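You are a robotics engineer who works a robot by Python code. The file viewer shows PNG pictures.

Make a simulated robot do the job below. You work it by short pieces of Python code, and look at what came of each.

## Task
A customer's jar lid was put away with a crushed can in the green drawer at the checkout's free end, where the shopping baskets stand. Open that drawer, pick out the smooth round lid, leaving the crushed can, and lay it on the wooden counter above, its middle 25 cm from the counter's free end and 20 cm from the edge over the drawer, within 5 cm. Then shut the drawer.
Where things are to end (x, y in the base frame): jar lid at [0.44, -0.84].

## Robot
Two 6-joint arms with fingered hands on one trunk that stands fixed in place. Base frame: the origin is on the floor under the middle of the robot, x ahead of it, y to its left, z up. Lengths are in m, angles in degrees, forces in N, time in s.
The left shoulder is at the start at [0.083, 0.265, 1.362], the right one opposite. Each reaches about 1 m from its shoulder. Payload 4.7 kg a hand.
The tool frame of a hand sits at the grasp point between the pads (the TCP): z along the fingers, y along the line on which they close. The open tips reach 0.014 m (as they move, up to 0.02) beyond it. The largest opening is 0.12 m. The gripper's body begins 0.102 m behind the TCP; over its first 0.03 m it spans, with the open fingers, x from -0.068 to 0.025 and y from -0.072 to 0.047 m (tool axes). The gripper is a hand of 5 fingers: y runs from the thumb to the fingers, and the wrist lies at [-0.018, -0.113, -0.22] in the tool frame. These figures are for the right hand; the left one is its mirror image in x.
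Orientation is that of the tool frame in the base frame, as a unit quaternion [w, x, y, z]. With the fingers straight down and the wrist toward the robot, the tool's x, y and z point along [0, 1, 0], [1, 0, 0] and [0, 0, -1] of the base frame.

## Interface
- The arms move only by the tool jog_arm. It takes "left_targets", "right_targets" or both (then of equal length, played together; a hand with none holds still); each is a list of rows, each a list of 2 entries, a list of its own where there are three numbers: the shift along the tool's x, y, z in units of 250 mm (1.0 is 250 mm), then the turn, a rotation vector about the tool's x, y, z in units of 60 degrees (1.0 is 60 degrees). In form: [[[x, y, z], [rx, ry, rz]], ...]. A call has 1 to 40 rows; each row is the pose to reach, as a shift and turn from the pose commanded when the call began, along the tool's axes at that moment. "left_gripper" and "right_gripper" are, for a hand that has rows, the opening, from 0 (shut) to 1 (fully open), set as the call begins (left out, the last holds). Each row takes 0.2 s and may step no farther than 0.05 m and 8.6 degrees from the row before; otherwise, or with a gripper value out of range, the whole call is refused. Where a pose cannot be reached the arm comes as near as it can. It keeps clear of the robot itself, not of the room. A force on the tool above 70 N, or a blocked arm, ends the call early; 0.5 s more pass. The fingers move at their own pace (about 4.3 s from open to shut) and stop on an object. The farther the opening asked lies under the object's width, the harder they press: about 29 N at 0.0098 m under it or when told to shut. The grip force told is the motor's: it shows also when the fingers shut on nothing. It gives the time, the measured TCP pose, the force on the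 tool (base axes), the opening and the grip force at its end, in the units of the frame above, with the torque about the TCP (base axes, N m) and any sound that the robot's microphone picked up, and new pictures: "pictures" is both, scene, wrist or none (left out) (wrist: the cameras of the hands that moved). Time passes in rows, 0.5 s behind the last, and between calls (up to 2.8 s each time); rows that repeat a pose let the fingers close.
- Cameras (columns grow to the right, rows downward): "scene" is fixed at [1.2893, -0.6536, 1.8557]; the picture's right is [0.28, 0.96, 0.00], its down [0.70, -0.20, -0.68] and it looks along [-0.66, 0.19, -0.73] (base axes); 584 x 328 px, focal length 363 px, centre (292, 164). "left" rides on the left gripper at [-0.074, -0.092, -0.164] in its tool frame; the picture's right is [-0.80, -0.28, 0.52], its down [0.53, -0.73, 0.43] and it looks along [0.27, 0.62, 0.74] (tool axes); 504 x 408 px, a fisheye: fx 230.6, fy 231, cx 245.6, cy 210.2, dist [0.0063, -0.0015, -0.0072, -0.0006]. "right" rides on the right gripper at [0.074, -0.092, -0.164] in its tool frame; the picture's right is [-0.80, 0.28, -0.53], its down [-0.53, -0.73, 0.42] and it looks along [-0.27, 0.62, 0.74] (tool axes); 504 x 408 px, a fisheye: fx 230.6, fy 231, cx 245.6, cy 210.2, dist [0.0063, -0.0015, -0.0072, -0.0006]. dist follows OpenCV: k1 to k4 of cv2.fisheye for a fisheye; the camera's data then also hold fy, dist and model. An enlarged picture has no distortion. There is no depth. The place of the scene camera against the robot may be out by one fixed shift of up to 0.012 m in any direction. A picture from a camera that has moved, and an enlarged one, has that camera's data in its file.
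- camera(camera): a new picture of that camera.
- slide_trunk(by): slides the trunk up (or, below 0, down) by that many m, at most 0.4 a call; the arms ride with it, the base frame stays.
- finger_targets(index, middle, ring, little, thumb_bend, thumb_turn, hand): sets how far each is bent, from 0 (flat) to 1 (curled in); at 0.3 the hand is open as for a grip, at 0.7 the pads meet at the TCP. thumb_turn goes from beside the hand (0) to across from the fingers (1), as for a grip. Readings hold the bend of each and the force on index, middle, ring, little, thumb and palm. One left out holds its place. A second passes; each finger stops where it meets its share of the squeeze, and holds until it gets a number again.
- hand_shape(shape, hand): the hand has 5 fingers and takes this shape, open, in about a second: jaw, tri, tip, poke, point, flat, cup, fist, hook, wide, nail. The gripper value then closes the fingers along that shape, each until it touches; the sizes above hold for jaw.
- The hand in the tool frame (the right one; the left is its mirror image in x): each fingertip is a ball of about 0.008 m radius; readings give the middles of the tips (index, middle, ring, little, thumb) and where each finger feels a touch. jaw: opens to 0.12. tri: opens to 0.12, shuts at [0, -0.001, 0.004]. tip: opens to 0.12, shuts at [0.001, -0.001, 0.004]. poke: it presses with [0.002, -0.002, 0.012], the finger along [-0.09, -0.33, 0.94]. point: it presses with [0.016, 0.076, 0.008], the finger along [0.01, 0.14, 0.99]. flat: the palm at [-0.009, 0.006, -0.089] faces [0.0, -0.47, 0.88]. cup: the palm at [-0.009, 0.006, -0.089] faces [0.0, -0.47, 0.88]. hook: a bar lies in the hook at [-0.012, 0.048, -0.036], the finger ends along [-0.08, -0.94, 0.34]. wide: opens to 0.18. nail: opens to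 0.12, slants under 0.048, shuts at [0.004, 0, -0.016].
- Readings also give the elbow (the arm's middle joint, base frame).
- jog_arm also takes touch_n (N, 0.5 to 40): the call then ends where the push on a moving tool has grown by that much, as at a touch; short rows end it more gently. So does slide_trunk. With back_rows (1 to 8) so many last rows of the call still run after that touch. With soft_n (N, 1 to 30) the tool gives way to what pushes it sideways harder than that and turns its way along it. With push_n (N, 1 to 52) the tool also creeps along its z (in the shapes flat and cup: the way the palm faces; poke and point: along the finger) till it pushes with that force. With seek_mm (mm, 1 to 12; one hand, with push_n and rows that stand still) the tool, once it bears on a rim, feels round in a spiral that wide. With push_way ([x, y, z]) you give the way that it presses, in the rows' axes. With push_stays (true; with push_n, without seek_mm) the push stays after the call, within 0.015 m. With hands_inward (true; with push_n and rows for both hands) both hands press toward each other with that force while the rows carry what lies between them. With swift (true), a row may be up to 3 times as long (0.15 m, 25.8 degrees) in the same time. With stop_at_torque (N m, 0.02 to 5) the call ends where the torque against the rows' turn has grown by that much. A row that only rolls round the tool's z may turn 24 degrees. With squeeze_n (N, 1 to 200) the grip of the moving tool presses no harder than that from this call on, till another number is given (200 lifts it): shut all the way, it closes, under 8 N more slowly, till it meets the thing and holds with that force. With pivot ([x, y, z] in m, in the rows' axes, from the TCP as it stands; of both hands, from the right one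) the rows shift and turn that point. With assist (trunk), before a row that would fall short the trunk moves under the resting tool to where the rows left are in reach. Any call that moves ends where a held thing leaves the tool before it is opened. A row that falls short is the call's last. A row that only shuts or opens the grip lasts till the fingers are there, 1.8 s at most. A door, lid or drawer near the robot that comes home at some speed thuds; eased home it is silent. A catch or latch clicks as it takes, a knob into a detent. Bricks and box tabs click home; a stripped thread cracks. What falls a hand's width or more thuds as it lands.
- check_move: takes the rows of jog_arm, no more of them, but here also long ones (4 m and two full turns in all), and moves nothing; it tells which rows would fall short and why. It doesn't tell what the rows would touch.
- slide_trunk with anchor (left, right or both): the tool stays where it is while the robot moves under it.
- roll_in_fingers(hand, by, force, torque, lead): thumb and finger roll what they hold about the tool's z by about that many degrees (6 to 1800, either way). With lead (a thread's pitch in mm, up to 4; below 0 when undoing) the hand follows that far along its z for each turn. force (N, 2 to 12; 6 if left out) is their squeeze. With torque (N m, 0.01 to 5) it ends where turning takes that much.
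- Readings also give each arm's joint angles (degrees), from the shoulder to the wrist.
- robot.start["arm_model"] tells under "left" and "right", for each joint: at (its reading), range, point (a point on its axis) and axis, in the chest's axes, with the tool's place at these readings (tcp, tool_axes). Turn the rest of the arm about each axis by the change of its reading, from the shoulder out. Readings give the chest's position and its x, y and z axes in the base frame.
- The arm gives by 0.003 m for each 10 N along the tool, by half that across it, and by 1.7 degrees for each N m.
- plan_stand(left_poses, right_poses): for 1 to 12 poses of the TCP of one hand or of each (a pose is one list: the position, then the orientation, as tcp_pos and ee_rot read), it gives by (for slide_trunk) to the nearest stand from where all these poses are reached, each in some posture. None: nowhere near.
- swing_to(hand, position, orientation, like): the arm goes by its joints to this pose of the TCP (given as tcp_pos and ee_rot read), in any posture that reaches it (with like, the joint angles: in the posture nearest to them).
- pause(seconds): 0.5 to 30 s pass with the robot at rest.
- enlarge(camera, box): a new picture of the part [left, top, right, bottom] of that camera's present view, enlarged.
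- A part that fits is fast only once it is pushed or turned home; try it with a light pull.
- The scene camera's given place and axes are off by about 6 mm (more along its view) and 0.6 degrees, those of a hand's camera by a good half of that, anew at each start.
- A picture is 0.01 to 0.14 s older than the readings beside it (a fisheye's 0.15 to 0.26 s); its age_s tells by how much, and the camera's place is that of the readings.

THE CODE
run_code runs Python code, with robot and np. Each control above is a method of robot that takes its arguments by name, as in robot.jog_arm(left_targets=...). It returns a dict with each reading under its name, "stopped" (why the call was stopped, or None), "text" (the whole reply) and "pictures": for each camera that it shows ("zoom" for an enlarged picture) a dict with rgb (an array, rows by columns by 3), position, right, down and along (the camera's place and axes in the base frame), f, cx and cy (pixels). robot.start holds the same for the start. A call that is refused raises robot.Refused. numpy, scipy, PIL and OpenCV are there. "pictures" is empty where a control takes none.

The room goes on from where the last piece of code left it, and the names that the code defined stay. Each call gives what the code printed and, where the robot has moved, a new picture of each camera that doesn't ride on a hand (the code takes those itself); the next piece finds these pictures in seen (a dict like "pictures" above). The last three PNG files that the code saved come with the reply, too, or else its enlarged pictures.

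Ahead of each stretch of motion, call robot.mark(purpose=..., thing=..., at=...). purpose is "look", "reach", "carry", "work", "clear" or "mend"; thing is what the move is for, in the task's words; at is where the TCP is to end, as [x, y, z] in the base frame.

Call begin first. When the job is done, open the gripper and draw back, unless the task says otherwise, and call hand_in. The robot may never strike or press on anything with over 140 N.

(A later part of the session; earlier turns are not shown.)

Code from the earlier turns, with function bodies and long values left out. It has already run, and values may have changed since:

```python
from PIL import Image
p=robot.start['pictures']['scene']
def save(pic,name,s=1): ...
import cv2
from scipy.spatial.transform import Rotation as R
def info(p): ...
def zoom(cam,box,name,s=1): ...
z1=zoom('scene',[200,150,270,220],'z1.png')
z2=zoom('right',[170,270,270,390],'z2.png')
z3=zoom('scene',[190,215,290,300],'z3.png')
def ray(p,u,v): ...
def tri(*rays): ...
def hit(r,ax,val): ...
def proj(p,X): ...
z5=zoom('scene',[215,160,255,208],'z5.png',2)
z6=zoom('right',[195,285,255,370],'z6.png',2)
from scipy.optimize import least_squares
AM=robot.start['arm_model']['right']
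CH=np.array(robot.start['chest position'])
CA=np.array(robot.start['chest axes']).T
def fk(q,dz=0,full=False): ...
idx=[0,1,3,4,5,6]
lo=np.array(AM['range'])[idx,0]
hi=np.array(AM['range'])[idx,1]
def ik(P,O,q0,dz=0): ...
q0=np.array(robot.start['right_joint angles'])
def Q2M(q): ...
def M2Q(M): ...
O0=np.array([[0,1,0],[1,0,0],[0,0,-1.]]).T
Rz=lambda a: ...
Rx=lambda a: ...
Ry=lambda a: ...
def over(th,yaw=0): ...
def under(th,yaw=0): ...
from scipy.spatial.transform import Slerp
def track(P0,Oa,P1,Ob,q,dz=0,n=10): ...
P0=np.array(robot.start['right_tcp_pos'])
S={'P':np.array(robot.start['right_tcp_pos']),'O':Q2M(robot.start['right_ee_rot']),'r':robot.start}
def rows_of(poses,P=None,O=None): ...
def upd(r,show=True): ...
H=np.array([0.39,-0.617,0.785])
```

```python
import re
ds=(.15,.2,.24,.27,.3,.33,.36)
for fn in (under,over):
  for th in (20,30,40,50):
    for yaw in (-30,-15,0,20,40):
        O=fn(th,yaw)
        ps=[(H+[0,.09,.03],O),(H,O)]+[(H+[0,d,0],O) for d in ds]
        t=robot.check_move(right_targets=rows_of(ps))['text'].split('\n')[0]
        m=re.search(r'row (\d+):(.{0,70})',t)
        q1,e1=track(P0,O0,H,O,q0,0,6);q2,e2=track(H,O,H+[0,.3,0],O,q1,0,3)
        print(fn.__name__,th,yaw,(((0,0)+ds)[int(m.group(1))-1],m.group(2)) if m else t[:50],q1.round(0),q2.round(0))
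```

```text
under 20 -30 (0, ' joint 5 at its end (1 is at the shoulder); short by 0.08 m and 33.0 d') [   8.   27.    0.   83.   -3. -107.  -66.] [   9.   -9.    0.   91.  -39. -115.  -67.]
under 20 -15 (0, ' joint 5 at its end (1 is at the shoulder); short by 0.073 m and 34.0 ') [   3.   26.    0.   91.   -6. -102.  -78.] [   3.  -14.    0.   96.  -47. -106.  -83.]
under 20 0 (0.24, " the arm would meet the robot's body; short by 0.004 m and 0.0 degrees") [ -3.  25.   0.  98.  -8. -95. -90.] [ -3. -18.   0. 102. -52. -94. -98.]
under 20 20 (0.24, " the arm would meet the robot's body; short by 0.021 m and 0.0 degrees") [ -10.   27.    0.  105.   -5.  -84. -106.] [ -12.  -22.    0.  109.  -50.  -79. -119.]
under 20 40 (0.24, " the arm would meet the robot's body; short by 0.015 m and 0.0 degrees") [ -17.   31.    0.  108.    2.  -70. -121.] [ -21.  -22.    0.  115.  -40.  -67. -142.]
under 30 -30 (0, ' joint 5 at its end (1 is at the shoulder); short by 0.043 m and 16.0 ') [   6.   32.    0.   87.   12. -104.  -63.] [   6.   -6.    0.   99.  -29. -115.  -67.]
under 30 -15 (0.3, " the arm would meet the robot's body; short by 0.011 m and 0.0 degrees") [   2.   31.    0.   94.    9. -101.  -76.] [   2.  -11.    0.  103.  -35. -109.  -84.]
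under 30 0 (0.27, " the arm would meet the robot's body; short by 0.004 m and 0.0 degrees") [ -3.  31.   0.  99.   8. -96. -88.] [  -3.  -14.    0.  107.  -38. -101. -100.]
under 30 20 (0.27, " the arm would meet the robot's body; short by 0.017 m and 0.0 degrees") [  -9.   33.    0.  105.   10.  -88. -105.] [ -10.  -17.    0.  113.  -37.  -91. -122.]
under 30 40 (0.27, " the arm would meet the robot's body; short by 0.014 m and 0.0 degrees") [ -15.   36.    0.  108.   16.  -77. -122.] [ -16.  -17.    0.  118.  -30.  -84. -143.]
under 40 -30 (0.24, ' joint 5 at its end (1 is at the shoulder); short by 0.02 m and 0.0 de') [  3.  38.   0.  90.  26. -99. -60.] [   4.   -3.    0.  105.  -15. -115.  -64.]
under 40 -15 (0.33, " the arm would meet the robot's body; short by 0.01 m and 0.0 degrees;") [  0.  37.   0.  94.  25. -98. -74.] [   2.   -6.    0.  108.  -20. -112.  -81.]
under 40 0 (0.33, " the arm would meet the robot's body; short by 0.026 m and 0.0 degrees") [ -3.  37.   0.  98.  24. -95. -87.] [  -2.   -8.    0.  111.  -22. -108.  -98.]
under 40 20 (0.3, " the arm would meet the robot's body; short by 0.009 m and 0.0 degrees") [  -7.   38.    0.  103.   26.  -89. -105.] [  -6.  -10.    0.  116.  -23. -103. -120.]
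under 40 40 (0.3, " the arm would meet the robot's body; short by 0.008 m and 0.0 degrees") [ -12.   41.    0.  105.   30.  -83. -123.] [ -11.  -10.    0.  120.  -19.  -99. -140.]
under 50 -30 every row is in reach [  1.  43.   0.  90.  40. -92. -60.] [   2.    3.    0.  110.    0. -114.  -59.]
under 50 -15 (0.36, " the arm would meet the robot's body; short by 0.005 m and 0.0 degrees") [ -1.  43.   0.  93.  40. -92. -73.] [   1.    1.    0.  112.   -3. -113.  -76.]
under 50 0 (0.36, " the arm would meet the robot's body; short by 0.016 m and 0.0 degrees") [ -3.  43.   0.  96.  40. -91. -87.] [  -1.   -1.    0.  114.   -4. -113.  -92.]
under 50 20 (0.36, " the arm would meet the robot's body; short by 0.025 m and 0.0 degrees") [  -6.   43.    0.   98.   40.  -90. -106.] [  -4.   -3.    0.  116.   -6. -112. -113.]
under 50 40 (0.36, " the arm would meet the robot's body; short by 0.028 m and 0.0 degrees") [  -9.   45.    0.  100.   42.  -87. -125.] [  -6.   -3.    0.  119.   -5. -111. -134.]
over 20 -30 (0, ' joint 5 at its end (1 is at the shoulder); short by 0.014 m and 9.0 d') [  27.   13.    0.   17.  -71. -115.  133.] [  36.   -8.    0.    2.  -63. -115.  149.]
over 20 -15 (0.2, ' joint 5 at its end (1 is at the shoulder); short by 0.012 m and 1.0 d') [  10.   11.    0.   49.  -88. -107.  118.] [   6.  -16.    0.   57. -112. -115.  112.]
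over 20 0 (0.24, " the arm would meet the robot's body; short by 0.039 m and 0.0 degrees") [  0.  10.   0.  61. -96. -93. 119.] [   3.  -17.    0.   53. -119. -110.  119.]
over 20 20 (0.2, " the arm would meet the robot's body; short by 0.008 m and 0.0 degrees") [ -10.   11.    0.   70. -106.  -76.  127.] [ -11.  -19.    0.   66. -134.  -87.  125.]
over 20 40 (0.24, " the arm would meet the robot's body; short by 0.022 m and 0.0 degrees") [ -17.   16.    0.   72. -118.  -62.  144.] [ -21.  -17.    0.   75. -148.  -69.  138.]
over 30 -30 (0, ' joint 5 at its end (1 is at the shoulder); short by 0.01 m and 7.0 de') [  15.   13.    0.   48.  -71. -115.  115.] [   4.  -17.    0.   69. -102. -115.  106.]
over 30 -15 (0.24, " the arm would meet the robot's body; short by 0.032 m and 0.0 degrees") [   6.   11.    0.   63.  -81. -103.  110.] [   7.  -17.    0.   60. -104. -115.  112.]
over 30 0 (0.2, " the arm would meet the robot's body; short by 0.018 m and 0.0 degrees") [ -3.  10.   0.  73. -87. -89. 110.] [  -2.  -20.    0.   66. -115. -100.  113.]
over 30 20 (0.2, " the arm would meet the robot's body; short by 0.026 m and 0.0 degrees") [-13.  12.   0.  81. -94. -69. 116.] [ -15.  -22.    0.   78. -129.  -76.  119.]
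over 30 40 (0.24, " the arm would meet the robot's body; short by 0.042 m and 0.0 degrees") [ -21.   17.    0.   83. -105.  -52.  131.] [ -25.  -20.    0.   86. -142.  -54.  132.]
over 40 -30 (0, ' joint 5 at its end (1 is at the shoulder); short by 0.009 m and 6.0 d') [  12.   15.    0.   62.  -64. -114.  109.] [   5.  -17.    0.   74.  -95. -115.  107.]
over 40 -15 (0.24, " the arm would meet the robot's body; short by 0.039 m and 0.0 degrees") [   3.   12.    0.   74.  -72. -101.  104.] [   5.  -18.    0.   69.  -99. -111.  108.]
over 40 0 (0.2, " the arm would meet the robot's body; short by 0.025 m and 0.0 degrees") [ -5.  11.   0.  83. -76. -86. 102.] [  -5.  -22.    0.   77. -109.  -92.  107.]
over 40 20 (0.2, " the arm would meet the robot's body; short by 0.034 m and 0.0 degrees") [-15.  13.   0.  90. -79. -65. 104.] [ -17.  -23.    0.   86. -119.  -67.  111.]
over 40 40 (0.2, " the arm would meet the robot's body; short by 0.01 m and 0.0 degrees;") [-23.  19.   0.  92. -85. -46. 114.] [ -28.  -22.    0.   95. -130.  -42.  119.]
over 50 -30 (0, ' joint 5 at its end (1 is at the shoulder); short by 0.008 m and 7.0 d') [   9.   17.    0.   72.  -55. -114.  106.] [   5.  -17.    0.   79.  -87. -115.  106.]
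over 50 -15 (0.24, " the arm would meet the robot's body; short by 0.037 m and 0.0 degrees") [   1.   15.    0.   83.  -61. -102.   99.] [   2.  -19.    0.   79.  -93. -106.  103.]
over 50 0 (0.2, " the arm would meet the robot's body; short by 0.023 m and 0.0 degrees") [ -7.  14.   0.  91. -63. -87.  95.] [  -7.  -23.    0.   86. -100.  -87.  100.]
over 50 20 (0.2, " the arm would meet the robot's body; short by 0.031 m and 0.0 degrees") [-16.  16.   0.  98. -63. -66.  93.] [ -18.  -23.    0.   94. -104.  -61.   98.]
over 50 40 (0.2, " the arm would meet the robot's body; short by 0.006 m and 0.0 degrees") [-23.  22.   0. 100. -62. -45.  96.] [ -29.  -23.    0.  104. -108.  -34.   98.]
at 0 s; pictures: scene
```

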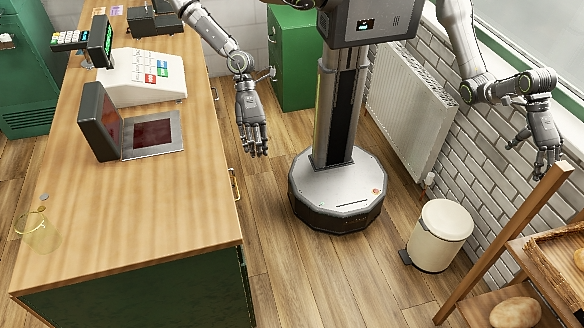

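```python
def ease(u): return 3*u*u-2*u**3
def bez(cps,u):
    c=[np.array(p,float) for p in cps]
    while len(c)>1: c=[a+(b-a)*u for a,b in zip(c[:-1],c[1:])]
    return c[0]
def path(cps,O1,n,P=None,O=None,ru=(0,1),es=ease):
    P=S['P'] if P is None else P;O=S['O'] if O is None else O
    s=Slerp([0,1],R.from_matrix([O,O1]));out=[]
    for u in np.linspace(0,1,n+1)[1:]:
        out.append((bez([P]+list(cps),es(u)),s(float(np.clip(es(np.clip((u-ru[0])/(ru[1]-ru[0]),0,1)),0,1))).as_matrix()))
    return out
def steps(ps):
    a=[(S['P'],S['O'])]+ps
    return max(np.linalg.norm(x[0]-y[0]) for x,y in zip(a,a[1:])),max(np.degrees(R.from_matrix(x[1].T@y[1]).magnitude()) for x,y in zip(a,a[1:]))
def dbox(p,l,h): return np.linalg.norm(np.maximum(np.maximum(np.array(l)-p,p-np.array(h)),0))
BOX={'counter':([-2,-1.3,0.865],[0.69,-0.635,0.9]),'cab':([-2,-1.3,0],[0.68,-0.647,0.87]),'till':([-0.35,-1.1,0.9],[0.1,-0.67,1.06])}
def clear(ps,q,w=0.12,boxes=None):
    boxes=boxes or BOX
    for i,(p,o) in enumerate(ps):
        q,e=ik(p,o,q);pts=fk(q,0,True)[2]
        sp={'thumb':(p+o@[0,-w/2-.009,.003],.01),'index':(p+o@[.007,w/2+.008,.004],.01),'ring':(p+o@[-.033,w/2+.009,0],.01),'little':(p+o@[-.051,w/2+.008,-.02],.01),'palm':(p+o@[-.02,-.01,-.11],.055),'knl':(p+o@[-.055,.035,-.085],.016),'kni':(p+o@[.012,.04,-.08],.016),'cam':(p+o@[.074,-.092,-.164],.03),'wrist':(pts[5],.05),'fore':((pts[5]+pts[3])/2,.05),'elbow':(pts[3],.06)}
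        m=sorted((round(dbox(c,*b)-r_,3),k,bn) for k,(c,r_) in sp.items() for bn,b in boxes.items())
        print(i,p.round(3),q.round(0),round(e,3),[(float(a),b,c) for a,b,c in m[:2]])
Og=under(30);PRE=H-0.08*Og[:,2]
ps=path([[0.40,-0.49,0.90],PRE],Og,20);print(steps(ps));clear(ps,q0,0.08)
print(robot.check_move(right_targets=rows_of(ps))['text'])
```

```text
(np.float64(0.016488072749220185), np.float64(7.804281098528282))
0 [ 0.408 -0.519  1.034] [-29.  96.   0. 132.  42. -40.  60.] 0.0 [(0.147, 'ring', 'counter'), (0.157, 'little', 'counter')]
1 [ 0.408 -0.518  1.028] [-26.  92.   0. 132.  46. -44.  52.] 0.0 [(0.144, 'ring', 'counter'), (0.153, 'little', 'counter')]
2 [ 0.407 -0.516  1.019] [-22.  87.   0. 132.  49. -50.  43.] 0.0 [(0.139, 'ring', 'counter'), (0.147, 'little', 'counter')]
3 [ 0.406 -0.514  1.008] [-18.  81.   0. 131.  52. -56.  33.] 0.0 [(0.133, 'ring', 'counter'), (0.14, 'little', 'counter')]
4 [ 0.406 -0.512  0.995] [-15.  76.   0. 130.  53. -64.  24.] 0.0 [(0.126, 'ring', 'counter'), (0.132, 'elbow', 'till')]
5 [ 0.405 -0.511  0.98 ] [-11.  70.   0. 129.  53. -71.  15.] 0.0 [(0.09, 'elbow', 'till'), (0.121, 'ring', 'counter')]
6 [ 0.403 -0.51   0.964] [ -8.  64.   0. 128.  52. -79.   5.] 0.0 [(0.052, 'elbow', 'till'), (0.116, 'ring', 'counter')]
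7 [ 0.402 -0.509  0.948] [ -6.  58.   0. 126.  50. -86.  -4.] 0.0 [(0.023, 'elbow', 'till'), (0.111, 'thumb', 'counter')]
8 [ 0.401 -0.51   0.931] [ -4.  53.   0. 125.  47. -92. -14.] 0.0 [(0.013, 'elbow', 'till'), (0.101, 'thumb', 'counter')]
9 [ 0.4   -0.512  0.915] [ -2.  48.   0. 123.  43. -98. -23.] 0.0 [(0.026, 'elbow', 'till'), (0.092, 'thumb', 'counter')]
10 [ 0.398 -0.514  0.9  ] [  -1.   43.    0.  121.   38. -103.  -33.] 0.0 [(0.049, 'elbow', 'till'), (0.084, 'thumb', 'counter')]
11 [ 0.397 -0.518  0.885] [  -1.   39.    0.  119.   32. -106.  -43.] 0.0 [(0.072, 'elbow', 'till'), (0.077, 'thumb', 'counter')]
12 [ 0.395 -0.522  0.872] [  -0.   36.    0.  117.   26. -109.  -53.] 0.0 [(0.072, 'thumb', 'counter'), (0.089, 'thumb', 'cab')]
13 [ 0.394 -0.527  0.86 ] [  -0.   33.    0.  116.   20. -110.  -62.] 0.0 [(0.067, 'thumb', 'counter'), (0.082, 'thumb', 'cab')]
14 [ 0.393 -0.532  0.85 ] [  -1.   30.    0.  114.   15. -110.  -70.] 0.0 [(0.062, 'thumb', 'counter'), (0.076, 'thumb', 'cab')]
15 [ 0.392 -0.537  0.841] [  -1.   28.    0.  113.   10. -110.  -76.] 0.0 [(0.058, 'thumb', 'counter'), (0.071, 'thumb', 'cab')]
16 [ 0.391 -0.541  0.834] [  -1.   26.    0.  112.    7. -110.  -82.] 0.0 [(0.055, 'thumb', 'counter'), (0.067, 'thumb', 'cab')]
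17 [ 0.391 -0.545  0.829] [  -1.   25.    0.  111.    4. -109.  -86.] 0.0 [(0.052, 'thumb', 'counter'), (0.064, 'thumb', 'cab')]
18 [ 0.39  -0.547  0.826] [  -2.   25.    0.  110.    2. -108.  -88.] 0.0 [(0.051, 'thumb', 'counter'), (0.063, 'thumb', 'cab')]
19 [ 0.39  -0.548  0.825] [  -2.   25.    0.  110.    2. -108.  -89.] 0.0 [(0.05, 'thumb', 'counter'), (0.062, 'thumb', 'cab')]
every row is in reach
right fingertips at the last pose, as now bent (base frame): [[0.382, -0.517, 0.766], [0.402, -0.517, 0.765], [0.422, -0.513, 0.767], [0.44, -0.495, 0.78], [0.389, -0.584, 0.885]]
at 0 s; pictures: scene
```

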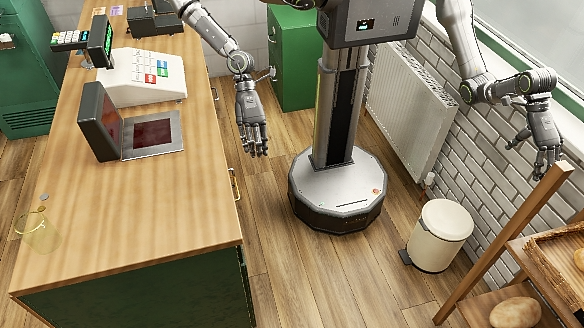

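```python
zt=zoom('scene',[70,20,210,120],'zt.png',2)
for uv in [(467,247),(290,272),(458,375),(448,277),(305,402),(250,405),(110,492)]:
    print(uv,hit(ray(p,uv[0]/2.5,uv[1]/2.5),2,0.9))
c=hit(ray(p,467/2.5,247/2.5),2,0.9)
for uv in [(466,228),(325,210),(245,205)]:
    print(uv,hit(ray(p,uv[0]/2.5,uv[1]/2.5),0,c[0]))
```

```text
zt.png ({'position': array([ 1.2893, -0.6536,  1.8557]), 'right': array([0.2787, 0.9604, 0.    ]), 'down': array([ 0.7018, -0.2036, -0.6826]), 'along': array([-0.6556,  0.1902, -0.7308]), 'f': 1189.7, 'cx': 790.6, 'cy': 472.3, 'age_s': 0.044}, (328, 584, 3))
(467, 247) [-0.0664 -0.7349  0.9   ]
(290, 272) [-0.0791 -1.0269  0.9   ]
(458, 375) [ 0.2497 -0.7757  0.9   ]
(448, 277) [ 0.0085 -0.7727  0.9   ]
(305, 402) [ 0.2444 -0.994   0.9   ]
(250, 405) [ 0.2285 -1.0704  0.9   ]
(110, 492) [ 0.3455 -1.2383  0.9   ]
(466, 228) [-0.0664 -0.7286  0.9384]
(325, 210) [-0.0664 -0.9347  1.0143]
(245, 205) [-0.0664 -1.0441  1.0444]
at 0 s; pictures: zt.png
```

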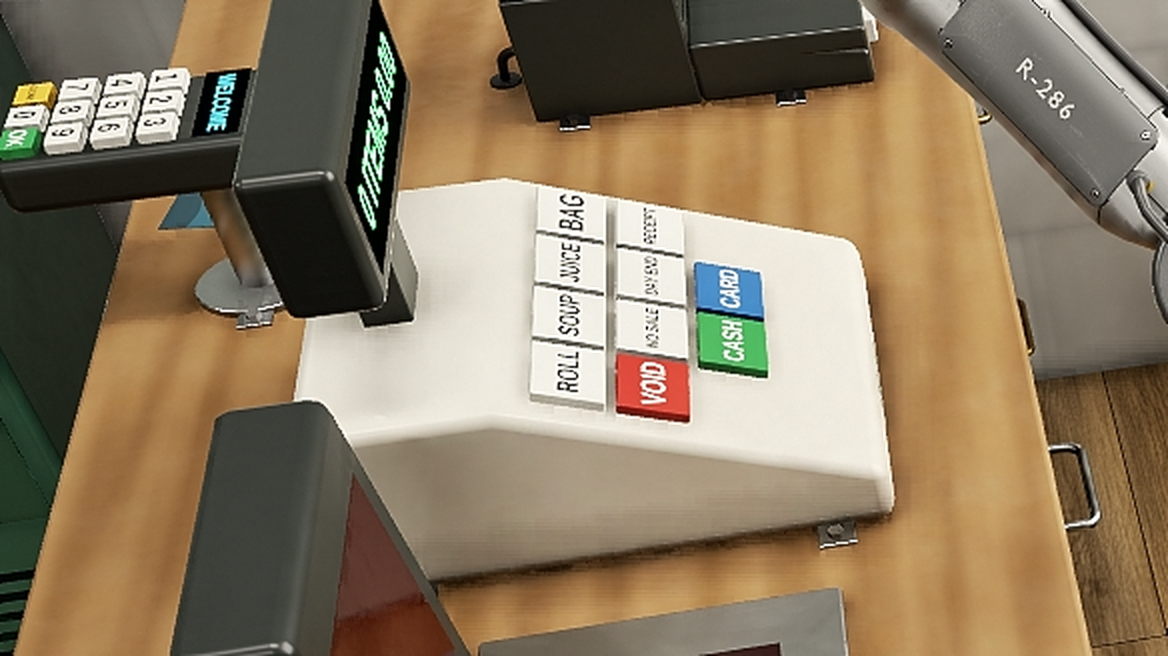

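```python
BOX['till']=([-0.4,-1.1,0.9],[-0.06,-0.72,1.04]);BOX['scanner']=([0,-1.08,0.9],[0.25,-0.98,1.13])
robot.mark(purpose='reach',thing='green drawer handle',at=H.tolist())
r=upd(robot.jog_arm(right_targets=rows_of(ps),right_gripper=0.28,pictures='wrist'))
w1=robot.camera(camera='right')['pictures']['right'];save(w1,'w1.png',2);print(info(w1))
a=proj(w1,[0.325,-.617,.785]);b=proj(w1,[0.455,-.617,.785]);print(a,b)
c=(a+b)/2
z7=zoom('right',[int(c[0]-75),int(c[1]-75),int(c[0]+75),int(c[1]+75)],'z7.png',2)
```

```text
t: 5.2
right_tcp_pos: [0.3891, -0.5488, 0.825]
right_ee_rot: [0.001, 0.0, 0.866, -0.5]
right_contact_force: [0.3, -0.5, 0.2]
right_wrist_torque: [0.01, -0.03, 0.01]
right_gripper_width: 0.0341
right_gripper_force: 0.0
right_shape: jaw
right_bend: [0.59, 0.59, 0.59, 0.59, 0.59, 1.0]
right_finger forces: [0.1, 0.0, 0.0, 0.0, 0.0, 0.0]
right_fingertips: [[0.0074, 0.0251, 0.0044], [-0.0128, 0.0248, 0.0038], [-0.0326, 0.0253, 0.0002], [-0.0507, 0.0286, -0.0149], [0.0003, -0.0256, 0.0028]]
right_joint angles: [-2.3, 24.8, 0.0, 111.3, 1.8, -108.7, -89.0]
right_elbow: [0.0833, -0.4453, 0.9718]
right joints allow a turn about the tool's z of: [220.0, -10.0]
trunk travel left (down, up): [-0.834, 0.106]
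chest position: [0.0036, 0.0001, 1.3562]
chest axes: [[1.0, 0.0, -0.0034], [0.0, 1.0, 0.0006], [0.0034, -0.0006, 1.0]]
({'position': array([ 0.3179, -0.4508,  0.9875]), 'right': array([0.8036, 0.5947, 0.0202]), 'down': array([ 0.5317, -0.7327,  0.4247]), 'along': array([ 0.2674, -0.3307, -0.9051]), 'f': 230.6, 'cx': 245.6, 'cy': 210.2, 'fy': 231.0, 'dist': array([ 0.0063, -0.0015, -0.0072, -0.0006]), 'model': 'fisheye', 'age_s': 0.218}, (408, 504, 3))
[157.4971 246.1   ] [251.3904 297.2144]
z7.png ({'position': array([ 0.3179, -0.4508,  0.9875]), 'right': array([0.8036, 0.5947, 0.0202]), 'down': array([ 0.5317, -0.7327,  0.4247]), 'along': array([ 0.2674, -0.3307, -0.9051]), 'f': 623.2, 'cx': 399.0, 'cy': 41.8, 'age_s': 0.218}, (504, 504, 3))
at 5 s; pictures: scene, w1.png, z7.png
```

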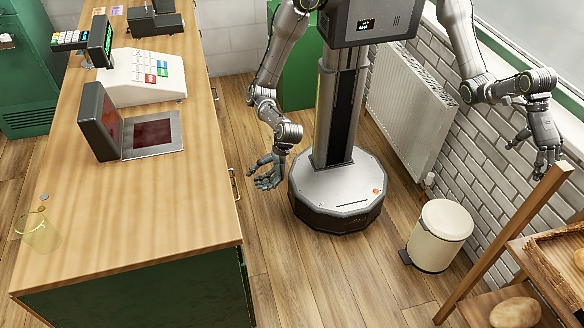

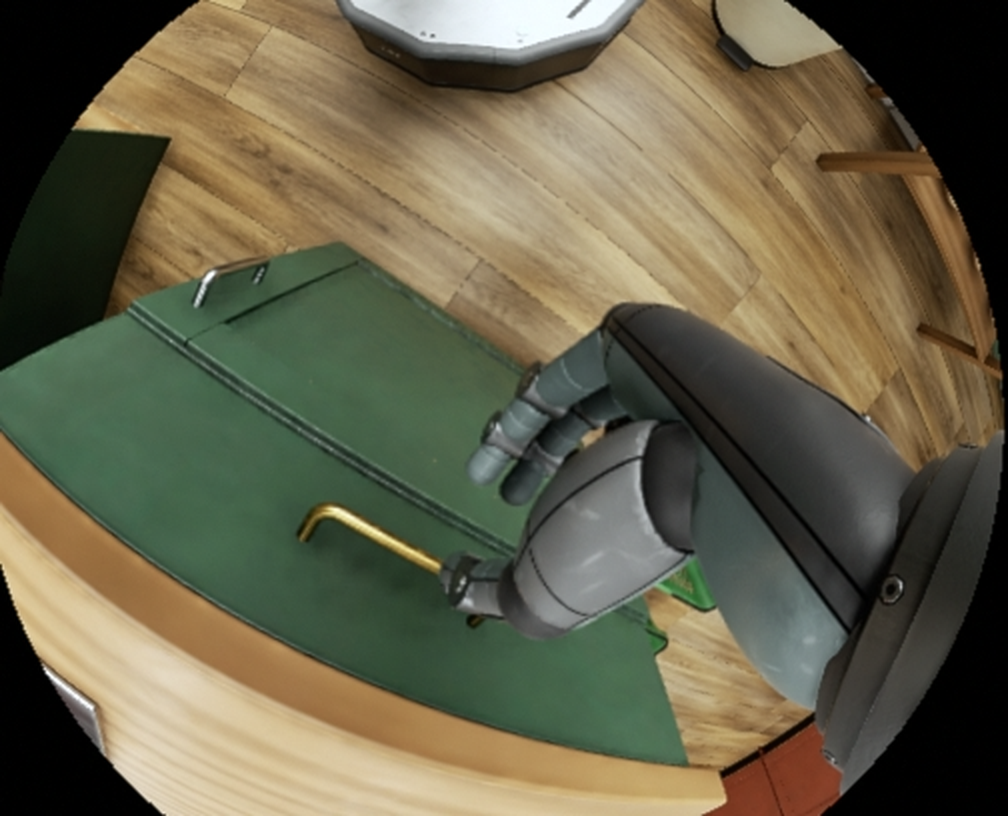

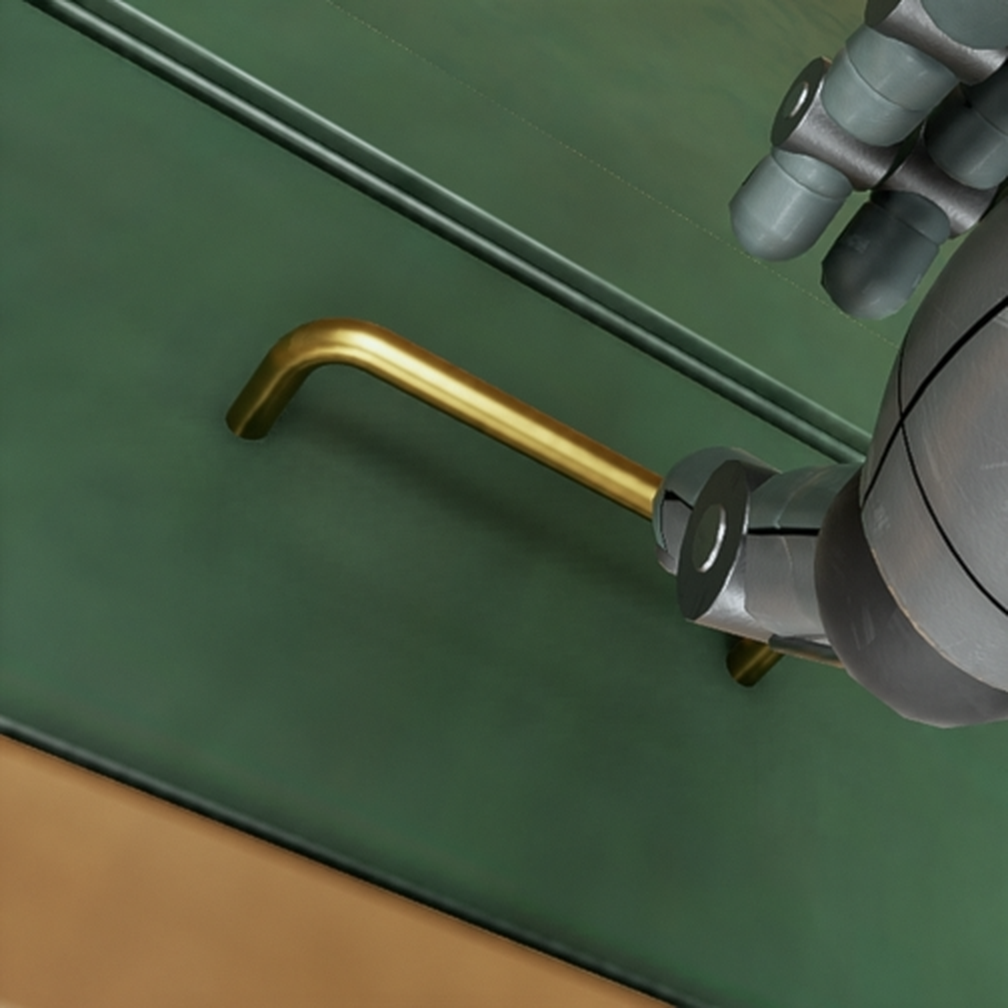

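```python
print('foot',tri(ray(z6,217,405),ray(z7,123,212)))
for z in (0.765,0.77,0.775,0.78,0.785):
    print(z,'bar now',hit(ray(z7,200,179),2,z),hit(ray(z7,315,243),2,z),'feet',hit(ray(z7,123,212),2,z),hit(ray(z7,371,335),2,z),'bar before',hit(ray(z6,160,345),2,z),hit(ray(z6,247,95),2,z))
tips=[S['P']+S['O']@np.array(t) for t in r['right_fingertips']]
z8=zoom('scene',[220,150,300,205],'z8.png',2)
def overlay(z,pts,name,s=2):
    im=cv2.resize(np.asarray(z['rgb']).astype(np.uint8),None,fx=s,fy=s,interpolation=cv2.INTER_CUBIC)
    for X in pts:
        uv=proj(z,X)*s;rad=0.008*z['f']*s/((np.array(X)-z['position'])@z['along'])
        cv2.circle(im,(int(round(uv[0])),int(round(uv[1]))),int(rad),(255,0,0),1)
    Image.fromarray(im).save(name)
overlay(z8,tips,'z8.png');overlay(z7,tips,'z7o.png')
print([ (proj(z8,t)*2).round(0) for t in tips],[ (proj(z7,t)*2).round(0) for t in tips])
```

```text
foot (array([ 0.3304, -0.6401,  0.7974]), [0.0011, 0.0011])
0.765 bar now [ 0.3527 -0.6363  0.765 ] [ 0.4134 -0.6377  0.765 ] feet [ 0.3337 -0.6722  0.765 ] [ 0.4696 -0.672   0.765 ] bar before [ 0.341  -0.6249  0.765 ] [ 0.4373 -0.6247  0.765 ]
0.77 bar now [ 0.3519 -0.6321  0.77  ] [ 0.4112 -0.6335  0.77  ] feet [ 0.3334 -0.6672  0.77  ] [ 0.4662 -0.667   0.77  ] bar before [ 0.3408 -0.6229  0.77  ] [ 0.4359 -0.6226  0.77  ]
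0.775 bar now [ 0.3511 -0.6279  0.775 ] [ 0.4091 -0.6293  0.775 ] feet [ 0.333  -0.6623  0.775 ] [ 0.4628 -0.6621  0.775 ] bar before [ 0.3405 -0.6209  0.775 ] [ 0.4345 -0.6206  0.775 ]
0.78 bar now [ 0.3503 -0.6238  0.78  ] [ 0.4069 -0.6251  0.78  ] feet [ 0.3326 -0.6573  0.78  ] [ 0.4594 -0.6571  0.78  ] bar before [ 0.3402 -0.6188  0.78  ] [ 0.4332 -0.6185  0.78  ]
0.785 bar now [ 0.3495 -0.6196  0.785 ] [ 0.4048 -0.6209  0.785 ] feet [ 0.3323 -0.6523  0.785 ] [ 0.456  -0.6521  0.785 ] bar before [ 0.3399 -0.6168  0.785 ] [ 0.4318 -0.6165  0.785 ]
z8.png ({'position': array([ 1.2893, -0.6536,  1.8557]), 'right': array([0.2787, 0.9604, 0.    ]), 'down': array([ 0.7018, -0.2036, -0.6826]), 'along': array([-0.6556,  0.1902, -0.7308]), 'f': 2163.1, 'cx': 482.8, 'cy': 83.5, 'age_s': 0.037}, (328, 584, 3))
[array([517., 354.]), array([531., 399.]), array([555., 440.]), array([613., 463.]), array([435., 293.])] [array([766., 200.]), array([860., 258.]), array([959., 304.]), array([1096.,  313.]), array([709., 492.])]
at 5 s; pictures: z8.png, z7o.png
```

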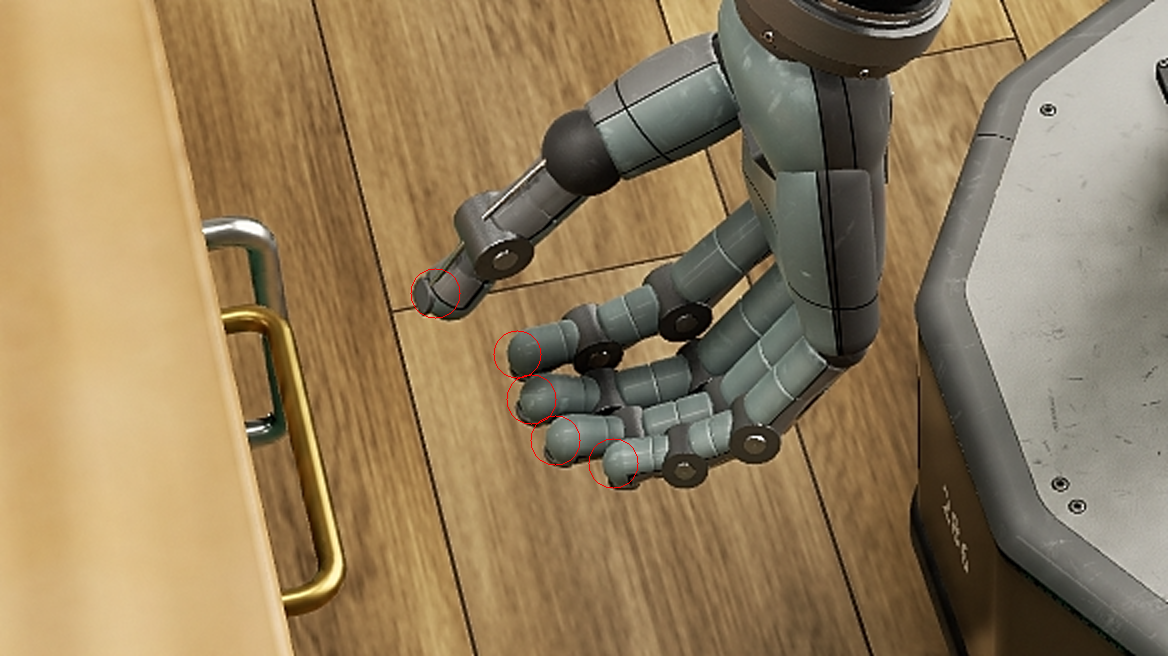

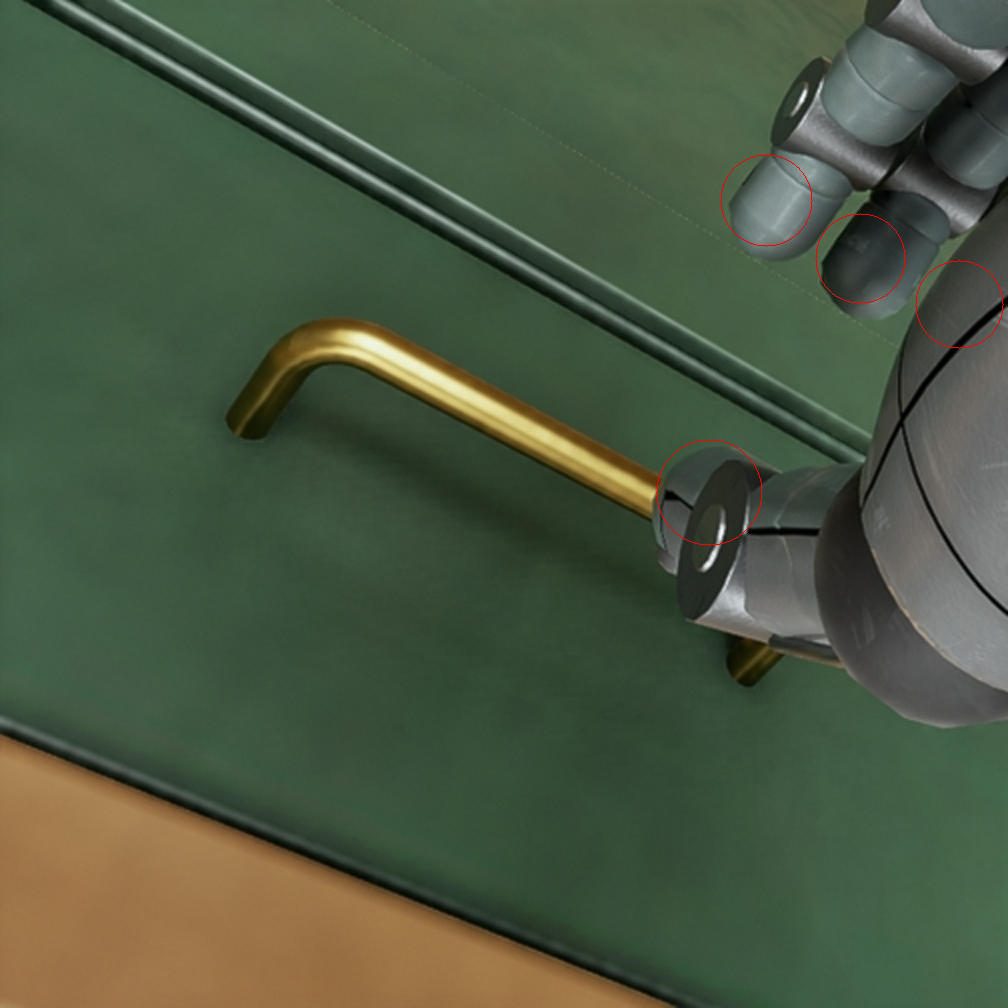

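```python
H=np.array([0.39,-0.615,0.788])
G=H+0.003*Og[:,2]+[-0.008,0,0]
robot.mark(purpose='reach',thing='green drawer handle',at=G.tolist())
S['P']=PRE.copy();S['O']=Og.copy()
ps=path([G],Og,7)
r=upd(robot.jog_arm(right_targets=rows_of(ps)))
z9=zoom('scene',[210,155,280,205],'z9.png',2)
z10=zoom('right',[150,170,310,330],'z10.png',2)
```

```text
t: 7.0
right_tcp_pos: [0.3812, -0.6162, 0.7884]
right_ee_rot: [0.001, 0.0, 0.866, -0.5]
right_contact_force: [0.5, -0.5, 0.1]
right_wrist_torque: [-0.01, 0.02, -0.01]
right_gripper_width: 0.0341
right_gripper_force: 0.0
right_shape: jaw
right_bend: [0.59, 0.59, 0.59, 0.59, 0.59, 1.0]
right_finger forces: [0.0, 0.1, 0.0, 0.1, 0.0, 0.1]
right_fingertips: [[0.0074, 0.0251, 0.0044], [-0.0128, 0.0248, 0.0038], [-0.0326, 0.0253, 0.0002], [-0.0507, 0.0286, -0.0149], [0.0003, -0.0256, 0.0028]]
right_joint angles: [-4.4, 31.9, 0.0, 101.6, 8.8, -96.9, -87.6]
right_elbow: [0.0684, -0.4927, 0.992]
right joints allow a turn about the tool's z of: [240.0, -40.0]
trunk travel left (down, up): [-0.834, 0.106]
chest position: [0.0036, -0.0004, 1.3562]
chest axes: [[1.0, 0.0, -0.0034], [0.0, 1.0, 0.001], [0.0034, -0.001, 1.0]]
z9.png ({'position': array([ 1.2893, -0.6536,  1.8557]), 'right': array([0.2787, 0.9604, 0.    ]), 'down': array([ 0.7018, -0.2036, -0.6826]), 'along': array([-0.6556,  0.1902, -0.7308]), 'f': 2379.4, 'cx': 600.3, 'cy': 59.0, 'age_s': 0.044}, (328, 584, 3))
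z10.png ({'position': array([ 0.309 , -0.5204,  0.9482]), 'right': array([0.805 , 0.5929, 0.0229]), 'down': array([ 0.5298, -0.7356,  0.4221]), 'along': array([ 0.2671, -0.3277, -0.9062]), 'f': 627.6, 'cx': 305.5, 'cy': 119.1, 'age_s': 0.192}, (504, 504, 3))
at 7 s; pictures: scene, z9.png, z10.png
```

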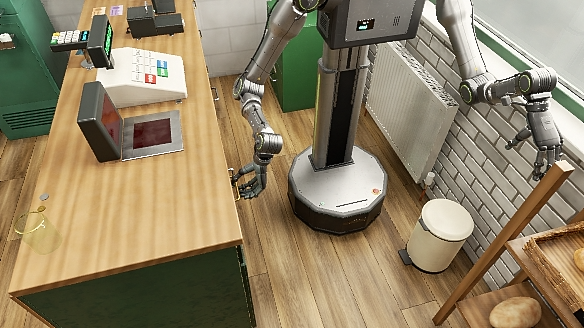

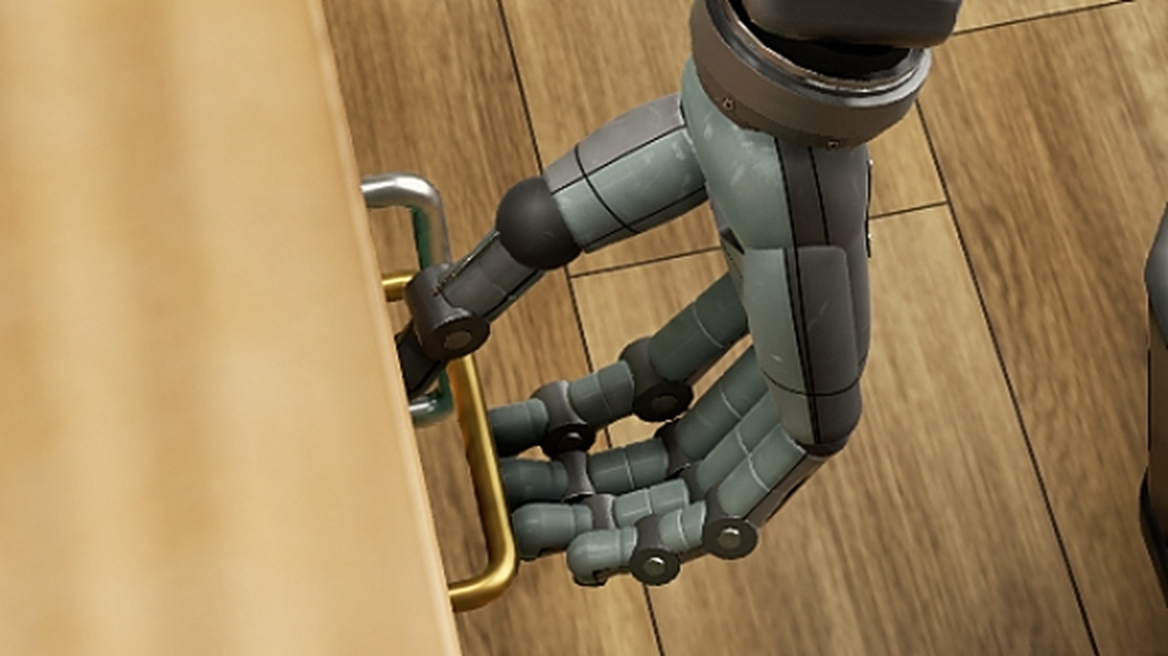

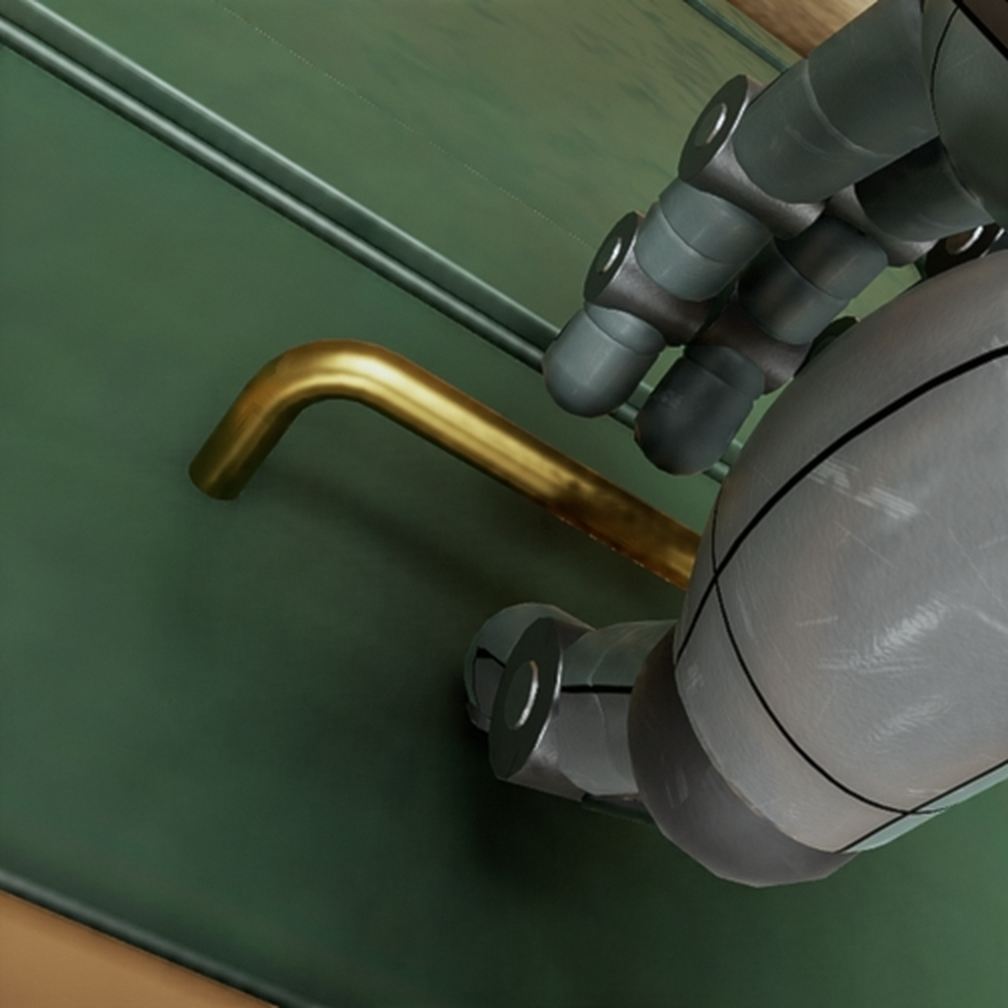

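```python
print('foot',tri(ray(z7,123-4,212-7.5),ray(z10,108-4,239-7.5)), tri(ray(z6,217-6,405-12),ray(z7,123-4,212-7.5)))
for z in (0.78,0.785,0.788,0.792):
    X=hit(ray(z10,280-4,243-7.5),2,z);print(z,X,S['O'].T@(X-S['P']))
print('scene',hit(ray(z9,238,210),2,0.788))
tips=[S['P']+S['O']@np.array(t) for t in r['right_fingertips']]
overlay(z9,tips,'z9o.png');overlay(z10,tips,'z10o.png')
```

```text
foot (array([ 0.3283, -0.6388,  0.7959]), [0.0005, 0.0005]) (array([ 0.3302, -0.6357,  0.7993]), [0.0017, 0.0017])
0.78 [ 0.3755 -0.6202  0.78  ] [0.0057 0.0053 0.0077]
0.785 [ 0.3735 -0.6173  0.785 ] [0.0077 0.0024 0.0026]
0.788 [ 0.3723 -0.6155  0.788 ] [ 0.0089  0.0007 -0.0004]
0.792 [ 0.3707 -0.6131  0.792 ] [ 0.0105 -0.0016 -0.0045]
scene [ 0.388  -0.6108  0.788 ]
at 7 s; pictures: z9o.png, z10o.png
```

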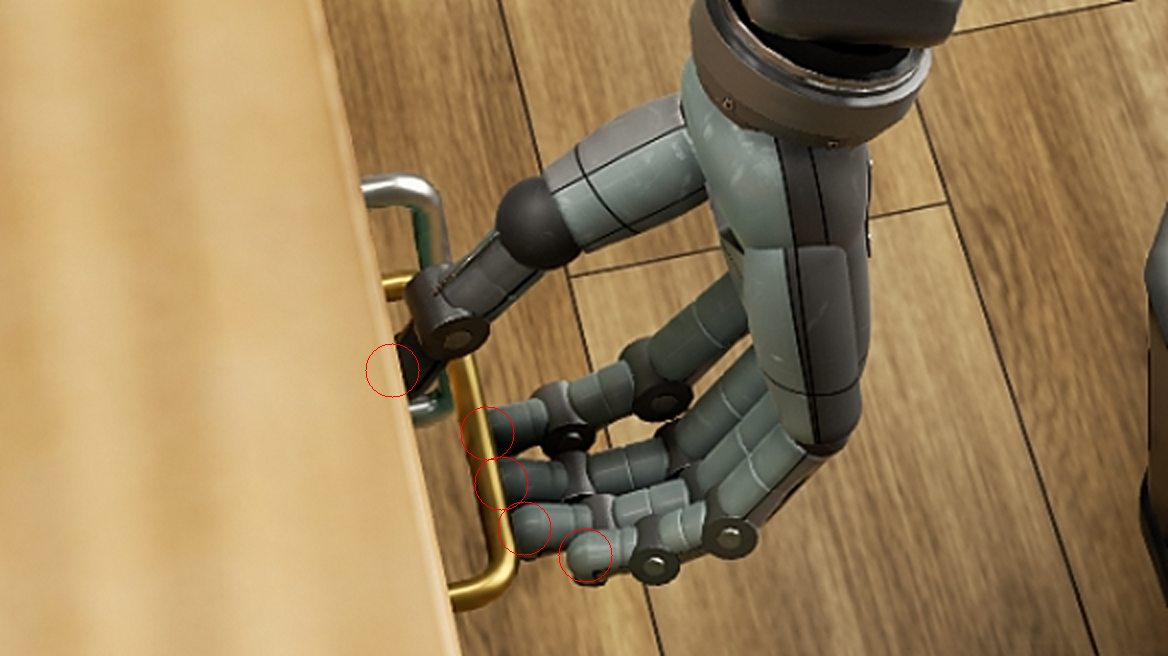

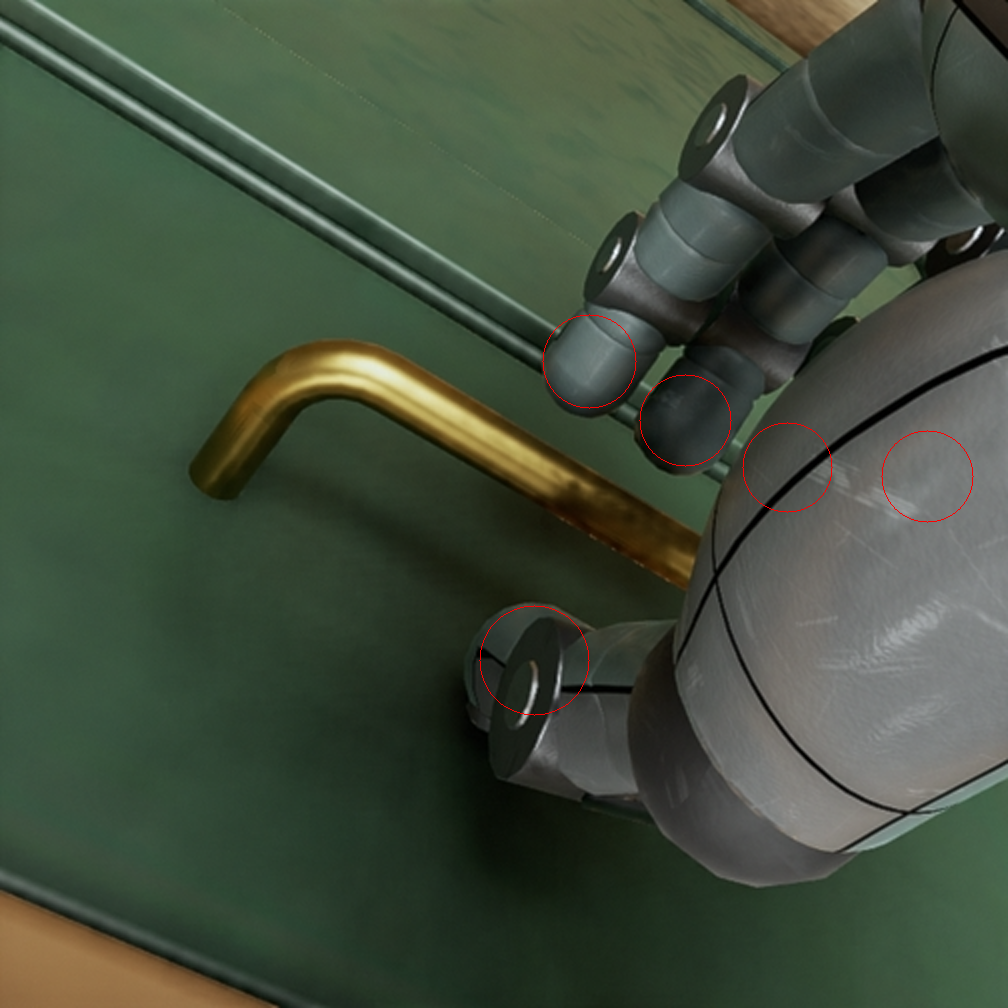

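```python
robot.mark(purpose='work',thing='green drawer',at=(G+[0,0.3,0]).tolist())
Z=[[0,0,0],[0,0,0]]
r=upd(robot.jog_arm(right_targets=[Z],right_gripper=0.0))
S['P']=G.copy();S['O']=Og.copy()
ps=path([G+[0,0.30,0]],under(44),20,ru=(0.15,1))
print(robot.check_move(right_targets=rows_of(ps))['text'])
z10=zoom('right',[150,170,310,330],'z10.png',2)
```

```text
t: 9.3
right_tcp_pos: [0.3819, -0.6192, 0.784]
right_ee_rot: [0.003, -0.005, 0.866, -0.5]
right_contact_force: [2.5, -2.3, -3.1]
right_mean force: [0.64, -0.77, -0.61]
right_wrist_torque: [-0.01, 0.07, 0.33]
right_gripper_width: 0.0
right_gripper_force: 29.2
right_shape: jaw
right_bend: [0.7, 0.71, 0.7, 0.71, 0.69, 1.0]
right_finger forces: [17.0, 4.4, 3.1, 10.1, 23.4, 0.1]
right_fingertips: [[0.015, 0.0056, 0.0044], [-0.013, 0.0045, 0.0037], [-0.0324, 0.0081, -0.0002], [-0.0512, 0.0069, -0.0154], [0.0008, -0.0068, 0.0017]]
right_touch: [[0.016, 0.0038, -0.0051], [-0.0132, 0.0025, -0.0029], [-0.032, 0.0034, -0.0034], [-0.0523, 0.0042, -0.009], [0.0018, -0.0028, -0.0047]]
right_joint angles: [-4.6, 31.9, 0.0, 101.5, 8.8, -96.3, -88.2]
right_elbow: [0.0669, -0.4926, 0.9923]
right joints allow a turn about the tool's z of: [240.0, -40.0]
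trunk travel left (down, up): [-0.834, 0.106]
chest position: [0.0055, -0.0035, 1.3558]
chest axes: [[1.0, 0.0001, -0.0043], [-0.0001, 1.0, 0.0022], [0.0043, -0.0022, 1.0]]
every row is in reach
right fingertips at the last pose, as now bent (base frame): [[0.366, -0.316, 0.782], [0.394, -0.316, 0.783], [0.413, -0.311, 0.783], [0.432, -0.301, 0.794], [0.38, -0.323, 0.792]]
z10.png ({'position': array([ 0.3086, -0.5233,  0.9476]), 'right': array([0.7978, 0.6025, 0.0221]), 'down': array([ 0.5391, -0.7292,  0.4216]), 'along': array([ 0.27  , -0.3244, -0.9066]), 'f': 627.6, 'cx': 305.5, 'cy': 119.1, 'age_s': 0.206}, (504, 504, 3))
at 9 s; pictures: scene, z10.png
```

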